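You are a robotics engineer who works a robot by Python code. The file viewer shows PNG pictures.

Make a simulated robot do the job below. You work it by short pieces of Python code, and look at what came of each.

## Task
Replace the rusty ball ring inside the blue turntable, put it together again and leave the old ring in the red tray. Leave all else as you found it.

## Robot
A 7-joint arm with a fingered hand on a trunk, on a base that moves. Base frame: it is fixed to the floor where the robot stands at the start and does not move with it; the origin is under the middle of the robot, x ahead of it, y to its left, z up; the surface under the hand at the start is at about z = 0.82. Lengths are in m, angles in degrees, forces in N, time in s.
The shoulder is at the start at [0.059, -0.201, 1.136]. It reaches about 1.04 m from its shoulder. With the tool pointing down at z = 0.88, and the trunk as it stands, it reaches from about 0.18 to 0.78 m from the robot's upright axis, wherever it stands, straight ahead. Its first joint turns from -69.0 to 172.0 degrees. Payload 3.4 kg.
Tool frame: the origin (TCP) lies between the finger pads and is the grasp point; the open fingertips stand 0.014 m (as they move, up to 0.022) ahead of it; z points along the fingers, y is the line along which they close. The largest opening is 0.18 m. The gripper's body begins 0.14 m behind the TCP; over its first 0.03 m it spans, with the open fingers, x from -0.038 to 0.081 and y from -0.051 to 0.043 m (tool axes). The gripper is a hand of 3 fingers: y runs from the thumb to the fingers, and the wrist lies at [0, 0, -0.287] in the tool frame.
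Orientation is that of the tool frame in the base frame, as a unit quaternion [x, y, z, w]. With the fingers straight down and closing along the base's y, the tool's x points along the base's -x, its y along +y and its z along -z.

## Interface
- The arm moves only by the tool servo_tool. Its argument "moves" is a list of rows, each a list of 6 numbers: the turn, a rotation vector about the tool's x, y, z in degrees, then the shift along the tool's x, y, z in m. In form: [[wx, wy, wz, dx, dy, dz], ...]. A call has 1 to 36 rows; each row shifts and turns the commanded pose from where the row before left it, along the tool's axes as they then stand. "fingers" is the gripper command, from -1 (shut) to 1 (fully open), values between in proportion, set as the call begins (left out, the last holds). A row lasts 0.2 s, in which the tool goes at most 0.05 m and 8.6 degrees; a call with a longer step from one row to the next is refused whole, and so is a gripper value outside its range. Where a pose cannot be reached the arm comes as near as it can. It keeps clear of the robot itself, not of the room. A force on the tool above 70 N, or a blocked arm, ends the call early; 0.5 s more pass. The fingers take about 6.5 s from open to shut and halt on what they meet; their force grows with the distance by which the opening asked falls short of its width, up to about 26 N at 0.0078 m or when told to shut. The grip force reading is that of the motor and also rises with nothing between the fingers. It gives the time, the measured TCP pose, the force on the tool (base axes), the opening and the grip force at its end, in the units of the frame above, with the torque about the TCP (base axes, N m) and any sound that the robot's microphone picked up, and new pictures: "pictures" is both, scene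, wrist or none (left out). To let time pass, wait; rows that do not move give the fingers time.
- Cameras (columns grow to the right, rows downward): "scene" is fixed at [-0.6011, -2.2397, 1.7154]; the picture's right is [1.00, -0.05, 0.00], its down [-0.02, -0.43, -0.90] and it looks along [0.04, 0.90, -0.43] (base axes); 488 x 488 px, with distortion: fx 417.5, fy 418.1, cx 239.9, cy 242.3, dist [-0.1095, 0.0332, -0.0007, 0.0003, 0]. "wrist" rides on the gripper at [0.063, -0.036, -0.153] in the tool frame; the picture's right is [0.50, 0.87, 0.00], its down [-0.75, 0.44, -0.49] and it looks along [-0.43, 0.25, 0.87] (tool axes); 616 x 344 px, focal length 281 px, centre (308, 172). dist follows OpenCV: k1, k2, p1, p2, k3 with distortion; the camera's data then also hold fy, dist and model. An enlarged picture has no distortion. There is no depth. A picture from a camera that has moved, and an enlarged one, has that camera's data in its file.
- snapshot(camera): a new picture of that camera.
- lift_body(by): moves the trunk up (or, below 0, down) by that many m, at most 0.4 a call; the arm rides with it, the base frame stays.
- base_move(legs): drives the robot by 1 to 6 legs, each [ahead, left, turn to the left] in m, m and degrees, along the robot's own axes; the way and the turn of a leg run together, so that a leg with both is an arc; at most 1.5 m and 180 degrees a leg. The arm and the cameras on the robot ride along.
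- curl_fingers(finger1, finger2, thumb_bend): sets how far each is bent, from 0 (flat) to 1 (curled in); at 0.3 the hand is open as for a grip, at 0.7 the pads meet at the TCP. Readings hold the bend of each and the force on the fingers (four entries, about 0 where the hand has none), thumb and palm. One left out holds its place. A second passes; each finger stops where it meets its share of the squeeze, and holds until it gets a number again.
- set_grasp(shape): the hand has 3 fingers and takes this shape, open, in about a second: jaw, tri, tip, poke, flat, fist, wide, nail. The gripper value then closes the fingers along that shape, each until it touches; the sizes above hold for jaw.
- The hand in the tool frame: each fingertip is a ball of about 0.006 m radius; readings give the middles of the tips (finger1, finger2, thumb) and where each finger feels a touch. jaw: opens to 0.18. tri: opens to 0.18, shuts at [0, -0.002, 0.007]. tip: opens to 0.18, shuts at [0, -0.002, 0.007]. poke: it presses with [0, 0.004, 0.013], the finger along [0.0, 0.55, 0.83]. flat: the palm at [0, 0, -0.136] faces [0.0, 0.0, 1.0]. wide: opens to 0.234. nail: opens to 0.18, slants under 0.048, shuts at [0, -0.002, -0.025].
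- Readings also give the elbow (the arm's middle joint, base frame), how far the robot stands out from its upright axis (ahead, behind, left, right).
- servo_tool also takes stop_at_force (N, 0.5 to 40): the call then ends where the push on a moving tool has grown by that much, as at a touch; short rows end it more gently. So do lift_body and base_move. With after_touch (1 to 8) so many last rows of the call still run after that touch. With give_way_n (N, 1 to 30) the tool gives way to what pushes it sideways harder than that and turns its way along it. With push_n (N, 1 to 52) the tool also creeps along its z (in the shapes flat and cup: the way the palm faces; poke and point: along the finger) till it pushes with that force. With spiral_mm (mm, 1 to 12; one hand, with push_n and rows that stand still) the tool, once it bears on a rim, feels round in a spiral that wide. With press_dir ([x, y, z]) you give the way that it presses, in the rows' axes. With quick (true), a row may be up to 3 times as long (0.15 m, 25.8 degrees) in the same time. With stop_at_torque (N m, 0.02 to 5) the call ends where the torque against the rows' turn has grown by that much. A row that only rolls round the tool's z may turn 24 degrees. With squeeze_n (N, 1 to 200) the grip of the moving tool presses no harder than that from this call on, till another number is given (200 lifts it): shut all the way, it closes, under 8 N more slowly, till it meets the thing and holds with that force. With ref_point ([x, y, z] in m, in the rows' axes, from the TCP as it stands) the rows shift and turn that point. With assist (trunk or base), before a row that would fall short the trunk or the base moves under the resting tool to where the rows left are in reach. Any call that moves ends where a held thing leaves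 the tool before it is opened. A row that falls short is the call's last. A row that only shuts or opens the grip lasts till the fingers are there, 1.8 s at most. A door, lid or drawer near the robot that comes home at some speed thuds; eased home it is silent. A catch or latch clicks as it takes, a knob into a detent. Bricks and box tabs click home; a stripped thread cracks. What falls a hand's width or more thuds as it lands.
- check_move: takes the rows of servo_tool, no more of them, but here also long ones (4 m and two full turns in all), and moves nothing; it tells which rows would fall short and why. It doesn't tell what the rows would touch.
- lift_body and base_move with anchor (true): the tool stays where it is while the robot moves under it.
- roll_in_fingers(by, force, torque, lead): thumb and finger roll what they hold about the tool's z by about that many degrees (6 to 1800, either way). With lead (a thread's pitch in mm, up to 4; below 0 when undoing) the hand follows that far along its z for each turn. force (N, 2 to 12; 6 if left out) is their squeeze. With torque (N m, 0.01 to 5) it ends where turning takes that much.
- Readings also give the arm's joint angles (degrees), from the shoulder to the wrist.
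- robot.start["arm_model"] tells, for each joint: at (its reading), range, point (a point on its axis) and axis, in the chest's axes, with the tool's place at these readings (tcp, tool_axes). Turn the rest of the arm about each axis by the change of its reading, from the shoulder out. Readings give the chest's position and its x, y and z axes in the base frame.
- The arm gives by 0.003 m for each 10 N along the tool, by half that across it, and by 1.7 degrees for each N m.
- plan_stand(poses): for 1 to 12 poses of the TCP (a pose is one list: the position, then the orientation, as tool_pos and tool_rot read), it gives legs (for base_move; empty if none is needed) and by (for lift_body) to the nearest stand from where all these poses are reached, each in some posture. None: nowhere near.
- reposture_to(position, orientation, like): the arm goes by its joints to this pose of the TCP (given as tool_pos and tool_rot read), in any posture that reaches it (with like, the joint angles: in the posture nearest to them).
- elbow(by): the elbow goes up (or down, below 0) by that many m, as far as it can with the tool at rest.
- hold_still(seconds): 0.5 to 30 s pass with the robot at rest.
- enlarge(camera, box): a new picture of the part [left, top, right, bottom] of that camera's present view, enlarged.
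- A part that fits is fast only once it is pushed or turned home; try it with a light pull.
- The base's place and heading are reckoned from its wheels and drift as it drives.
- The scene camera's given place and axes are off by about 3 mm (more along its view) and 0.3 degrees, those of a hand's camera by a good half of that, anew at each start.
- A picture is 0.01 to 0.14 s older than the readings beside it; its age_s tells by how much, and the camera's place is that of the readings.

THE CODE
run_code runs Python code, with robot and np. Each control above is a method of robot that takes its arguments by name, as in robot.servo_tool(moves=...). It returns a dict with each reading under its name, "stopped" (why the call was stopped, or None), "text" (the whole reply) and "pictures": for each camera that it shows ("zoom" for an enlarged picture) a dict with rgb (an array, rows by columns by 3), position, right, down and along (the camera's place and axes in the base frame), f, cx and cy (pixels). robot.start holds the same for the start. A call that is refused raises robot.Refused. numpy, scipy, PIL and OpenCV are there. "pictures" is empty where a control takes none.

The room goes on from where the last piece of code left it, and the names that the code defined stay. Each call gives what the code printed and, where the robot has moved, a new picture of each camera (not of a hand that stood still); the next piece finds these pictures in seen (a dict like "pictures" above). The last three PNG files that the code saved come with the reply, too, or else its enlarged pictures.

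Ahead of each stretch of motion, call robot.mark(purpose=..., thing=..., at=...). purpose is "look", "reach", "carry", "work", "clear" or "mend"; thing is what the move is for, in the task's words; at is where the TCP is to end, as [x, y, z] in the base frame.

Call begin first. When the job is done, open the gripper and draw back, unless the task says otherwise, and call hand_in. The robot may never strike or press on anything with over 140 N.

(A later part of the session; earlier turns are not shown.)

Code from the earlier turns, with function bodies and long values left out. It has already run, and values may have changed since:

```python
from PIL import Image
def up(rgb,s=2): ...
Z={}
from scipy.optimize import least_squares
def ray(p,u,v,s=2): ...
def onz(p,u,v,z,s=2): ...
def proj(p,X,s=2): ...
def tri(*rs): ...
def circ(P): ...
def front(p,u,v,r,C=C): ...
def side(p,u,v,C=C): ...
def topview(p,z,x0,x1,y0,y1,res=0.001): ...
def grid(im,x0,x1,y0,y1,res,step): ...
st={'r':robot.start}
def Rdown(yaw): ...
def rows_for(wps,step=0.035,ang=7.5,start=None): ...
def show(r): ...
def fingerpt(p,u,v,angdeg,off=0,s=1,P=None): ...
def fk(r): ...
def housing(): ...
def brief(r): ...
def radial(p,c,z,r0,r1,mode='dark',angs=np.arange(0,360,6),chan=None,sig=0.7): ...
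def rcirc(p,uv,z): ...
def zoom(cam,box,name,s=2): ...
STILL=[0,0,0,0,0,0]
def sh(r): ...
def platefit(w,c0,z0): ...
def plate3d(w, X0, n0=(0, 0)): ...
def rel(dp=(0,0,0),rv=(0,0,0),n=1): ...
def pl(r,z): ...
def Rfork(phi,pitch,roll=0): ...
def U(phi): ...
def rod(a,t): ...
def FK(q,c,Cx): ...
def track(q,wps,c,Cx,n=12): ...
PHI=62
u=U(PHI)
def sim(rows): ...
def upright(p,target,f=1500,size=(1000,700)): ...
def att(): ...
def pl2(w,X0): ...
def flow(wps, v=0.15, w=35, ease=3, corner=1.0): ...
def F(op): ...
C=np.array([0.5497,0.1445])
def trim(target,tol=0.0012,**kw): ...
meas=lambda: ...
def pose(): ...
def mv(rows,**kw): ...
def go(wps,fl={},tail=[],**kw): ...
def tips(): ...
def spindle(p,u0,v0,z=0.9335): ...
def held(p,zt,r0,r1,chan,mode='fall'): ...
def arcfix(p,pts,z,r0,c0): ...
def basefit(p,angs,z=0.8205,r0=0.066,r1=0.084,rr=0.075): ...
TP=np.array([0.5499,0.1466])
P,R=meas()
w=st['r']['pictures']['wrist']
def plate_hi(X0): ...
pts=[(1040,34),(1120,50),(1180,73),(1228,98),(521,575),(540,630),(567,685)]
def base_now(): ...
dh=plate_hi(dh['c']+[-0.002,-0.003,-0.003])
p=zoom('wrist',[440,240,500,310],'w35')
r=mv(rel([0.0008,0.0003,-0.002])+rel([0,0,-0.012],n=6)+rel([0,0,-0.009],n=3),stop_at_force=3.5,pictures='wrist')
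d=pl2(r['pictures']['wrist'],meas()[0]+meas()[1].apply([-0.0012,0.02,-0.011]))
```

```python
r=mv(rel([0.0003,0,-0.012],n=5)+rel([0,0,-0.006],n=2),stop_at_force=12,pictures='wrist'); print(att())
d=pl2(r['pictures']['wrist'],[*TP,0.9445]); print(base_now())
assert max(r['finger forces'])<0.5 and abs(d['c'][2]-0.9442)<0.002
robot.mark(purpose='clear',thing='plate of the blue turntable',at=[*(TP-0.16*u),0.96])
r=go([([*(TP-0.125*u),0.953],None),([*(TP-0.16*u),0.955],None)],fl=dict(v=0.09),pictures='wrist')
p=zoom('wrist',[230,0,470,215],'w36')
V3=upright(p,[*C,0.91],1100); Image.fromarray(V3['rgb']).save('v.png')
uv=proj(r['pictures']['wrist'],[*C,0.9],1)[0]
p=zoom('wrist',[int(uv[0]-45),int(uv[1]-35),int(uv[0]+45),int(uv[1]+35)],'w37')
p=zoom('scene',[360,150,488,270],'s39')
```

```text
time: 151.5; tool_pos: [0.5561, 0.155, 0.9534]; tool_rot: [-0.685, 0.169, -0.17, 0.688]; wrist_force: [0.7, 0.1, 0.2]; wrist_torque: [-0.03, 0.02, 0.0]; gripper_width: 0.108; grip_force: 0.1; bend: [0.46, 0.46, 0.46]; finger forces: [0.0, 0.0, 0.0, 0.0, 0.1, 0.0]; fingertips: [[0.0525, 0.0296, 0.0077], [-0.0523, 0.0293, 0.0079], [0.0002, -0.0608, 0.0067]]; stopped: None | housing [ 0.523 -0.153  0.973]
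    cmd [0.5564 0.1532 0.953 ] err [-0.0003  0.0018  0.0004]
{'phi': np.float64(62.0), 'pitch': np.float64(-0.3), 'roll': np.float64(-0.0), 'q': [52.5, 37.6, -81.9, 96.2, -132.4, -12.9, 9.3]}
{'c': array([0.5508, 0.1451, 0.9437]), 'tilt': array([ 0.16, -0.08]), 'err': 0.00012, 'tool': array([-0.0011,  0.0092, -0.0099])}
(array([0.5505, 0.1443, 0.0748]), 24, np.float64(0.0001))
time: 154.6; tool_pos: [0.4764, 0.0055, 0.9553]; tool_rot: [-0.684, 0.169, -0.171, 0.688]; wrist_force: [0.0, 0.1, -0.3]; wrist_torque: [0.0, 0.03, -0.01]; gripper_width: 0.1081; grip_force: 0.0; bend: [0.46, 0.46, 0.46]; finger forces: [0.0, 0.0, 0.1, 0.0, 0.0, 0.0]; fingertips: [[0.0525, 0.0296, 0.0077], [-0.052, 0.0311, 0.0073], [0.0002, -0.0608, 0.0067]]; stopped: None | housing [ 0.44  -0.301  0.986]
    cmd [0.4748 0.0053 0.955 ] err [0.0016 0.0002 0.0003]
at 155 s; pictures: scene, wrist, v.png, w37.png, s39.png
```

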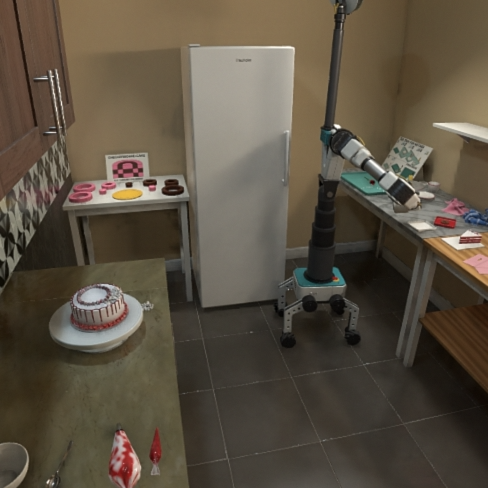

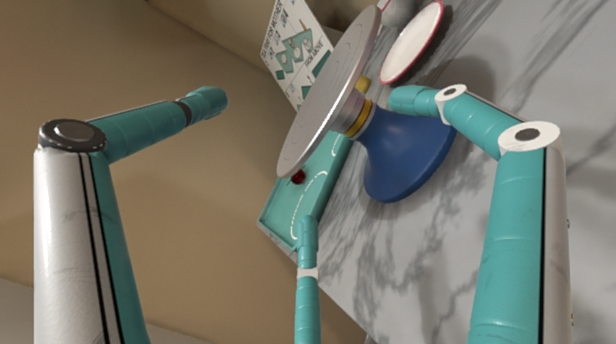

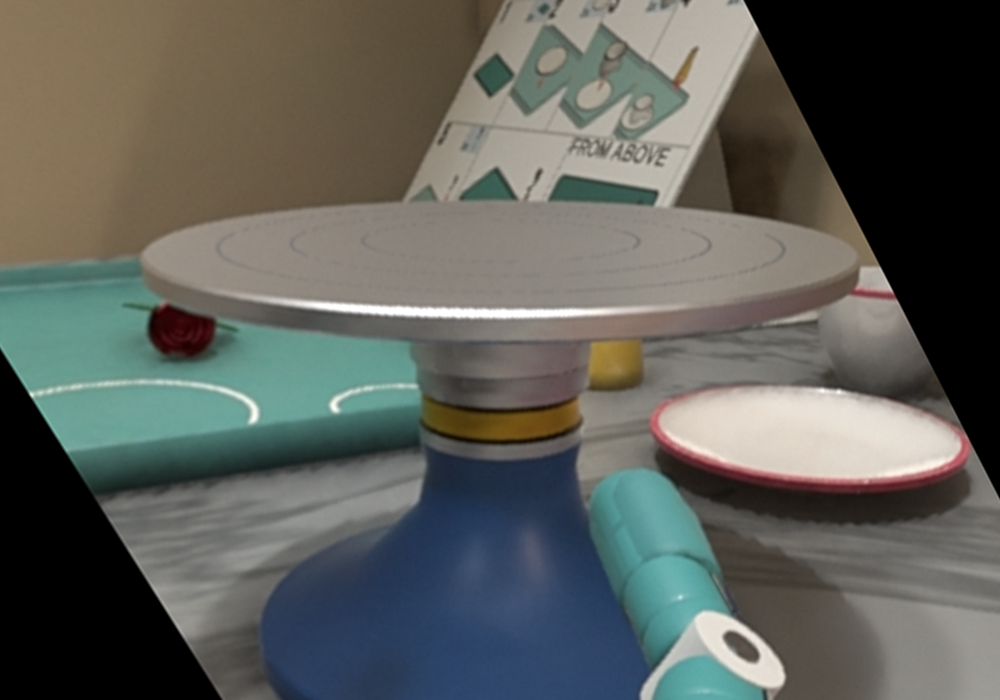

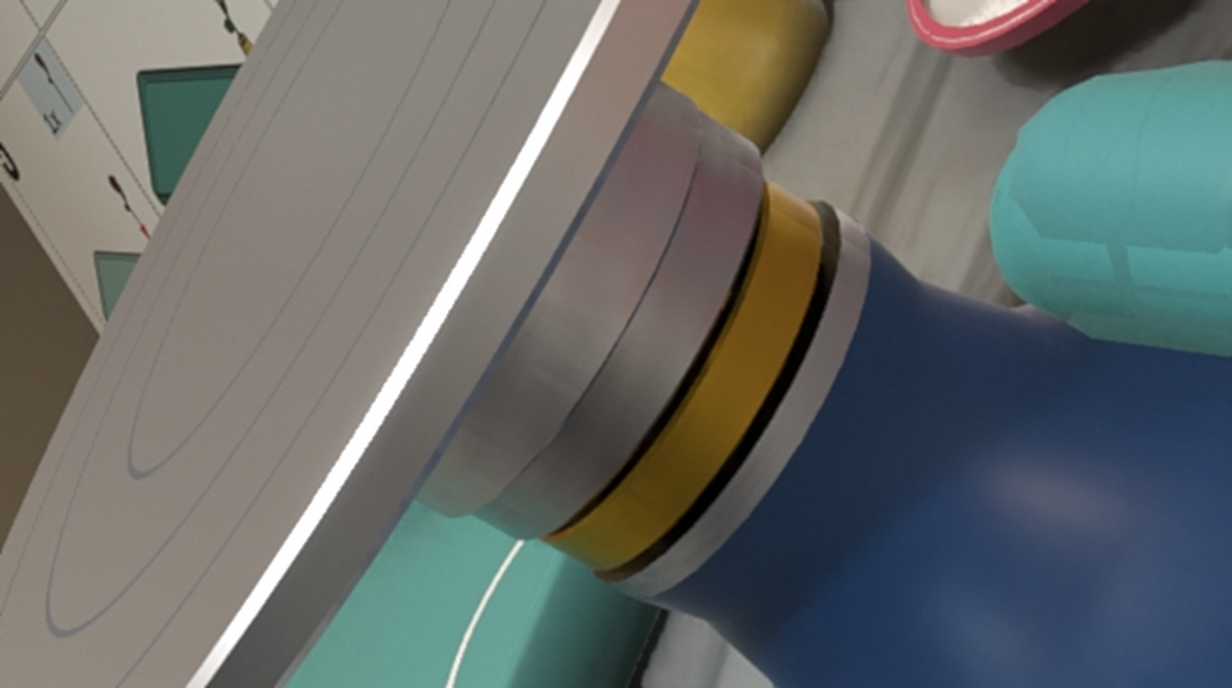

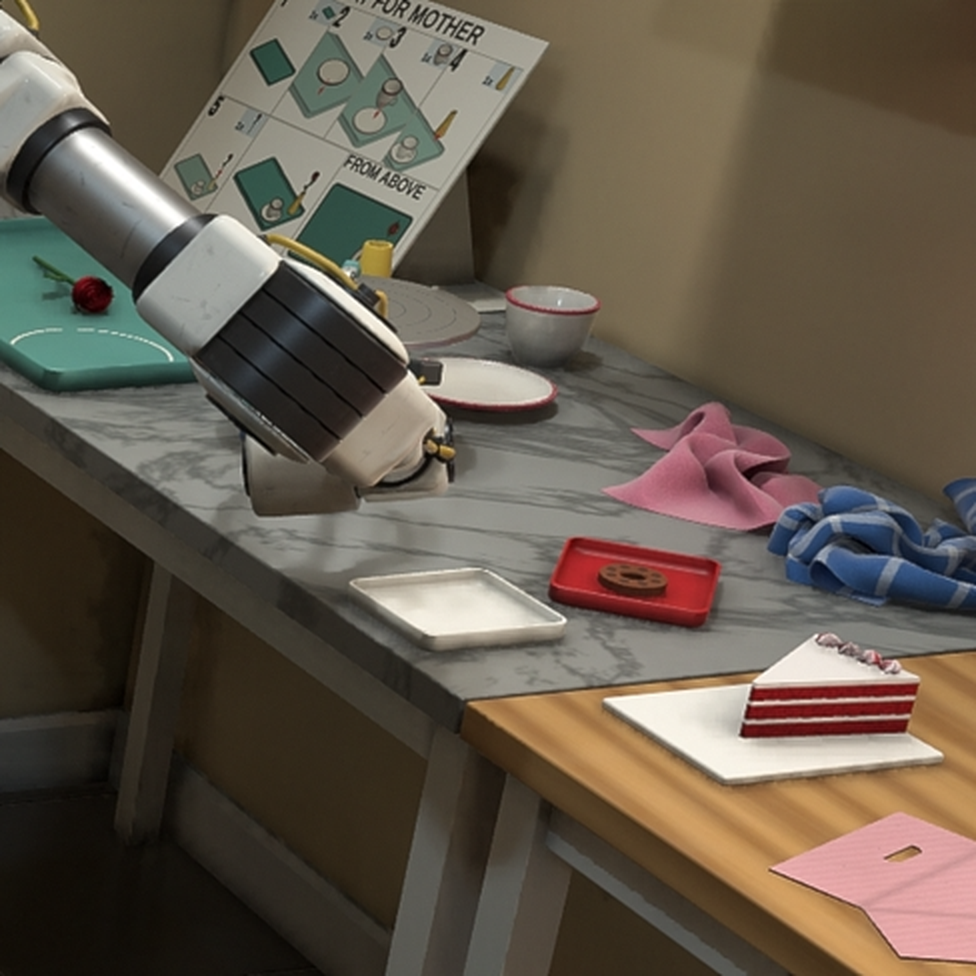

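```python
robot.mark(purpose='clear',thing='blue turntable',at=[0.46,-0.06,1.02])
r=go([([0.46,-0.06,1.02],Rfork(PHI,10))],fl=dict(v=0.07),fingers=1,pictures='wrist')
p=zoom('wrist',[230,0,470,215],'w38')
p=zoom('scene',[360,150,488,270],'s40')
```

```text
time: 157.1; tool_pos: [0.4601, -0.0603, 1.0218]; tool_rot: [0.744, -0.186, 0.155, -0.623]; wrist_force: [-0.7, -0.3, -0.1]; wrist_torque: [-0.01, -0.01, -0.04]; gripper_width: 0.2335; grip_force: 0.1; bend: [0.1, 0.1, 0.31]; finger forces: [0.0, 0.0, 0.0, 0.0, 0.1, 0.1]; fingertips: [[0.1076, 0.0622, -0.0099], [-0.1077, 0.0618, -0.0098], [-0.0003, -0.1244, -0.0087]]; stopped: None | housing [ 0.41  -0.337  1.152]
    cmd [ 0.46 -0.06  1.02] err [ 0.0001 -0.0003  0.0018]
at 157 s; pictures: scene, wrist, w38.png, s40.png
```

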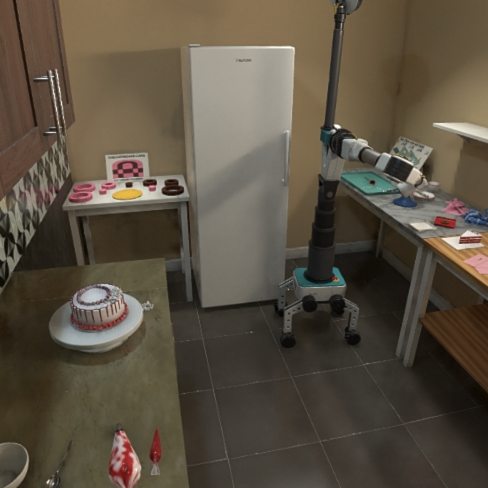

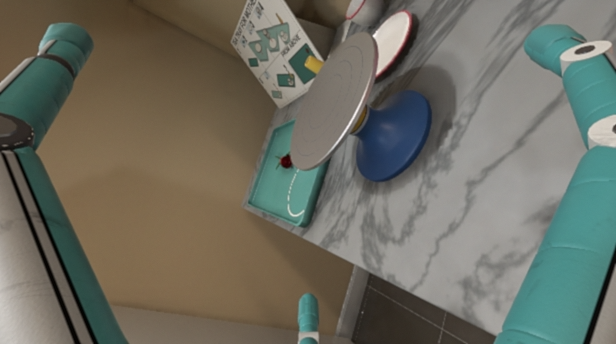

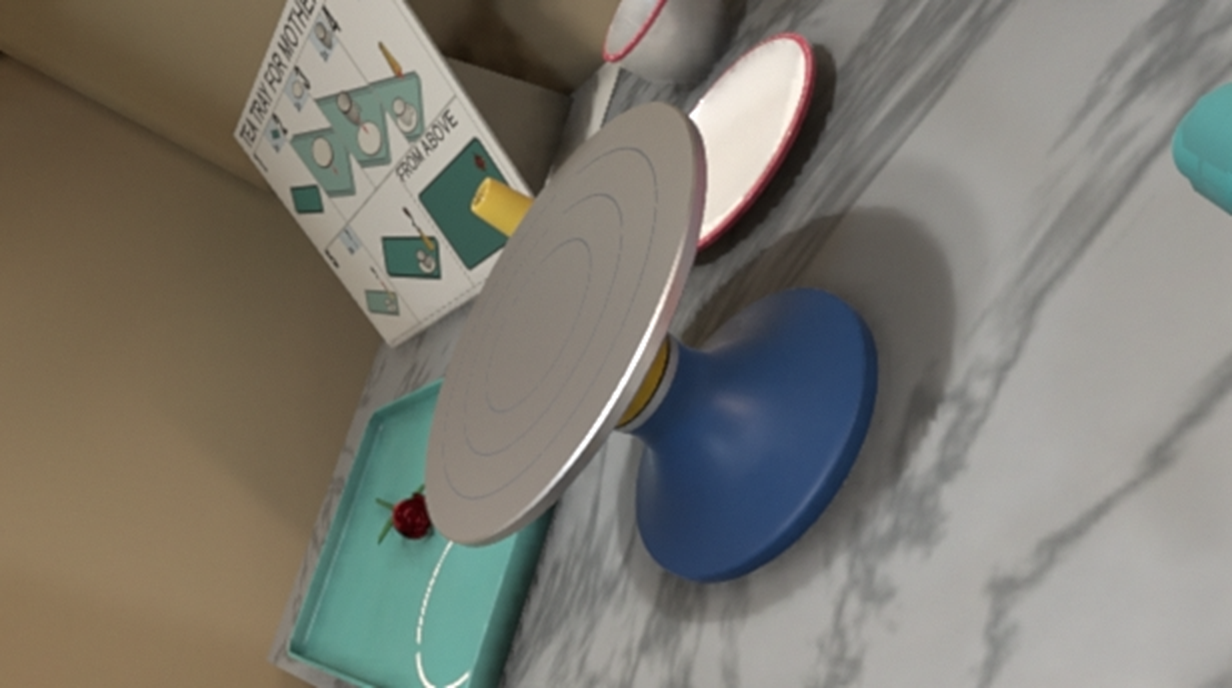

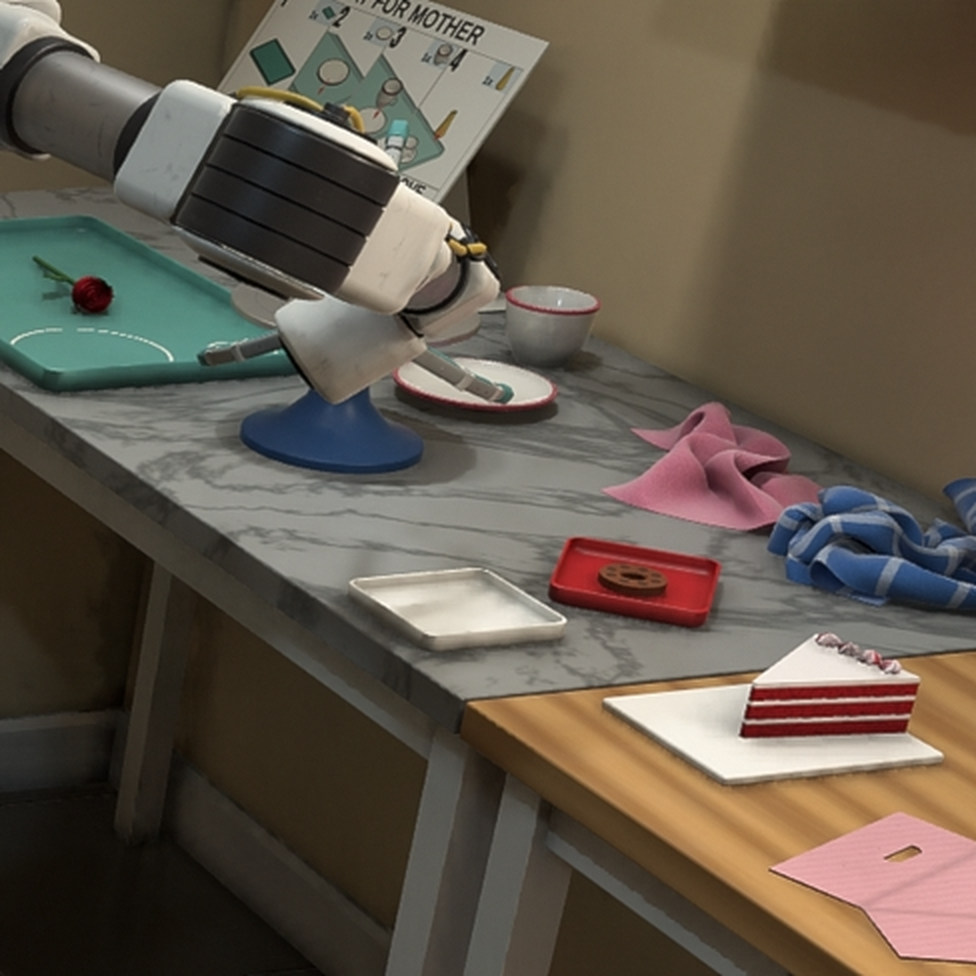

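Request:
hand_in()

```text
Handed in.
```

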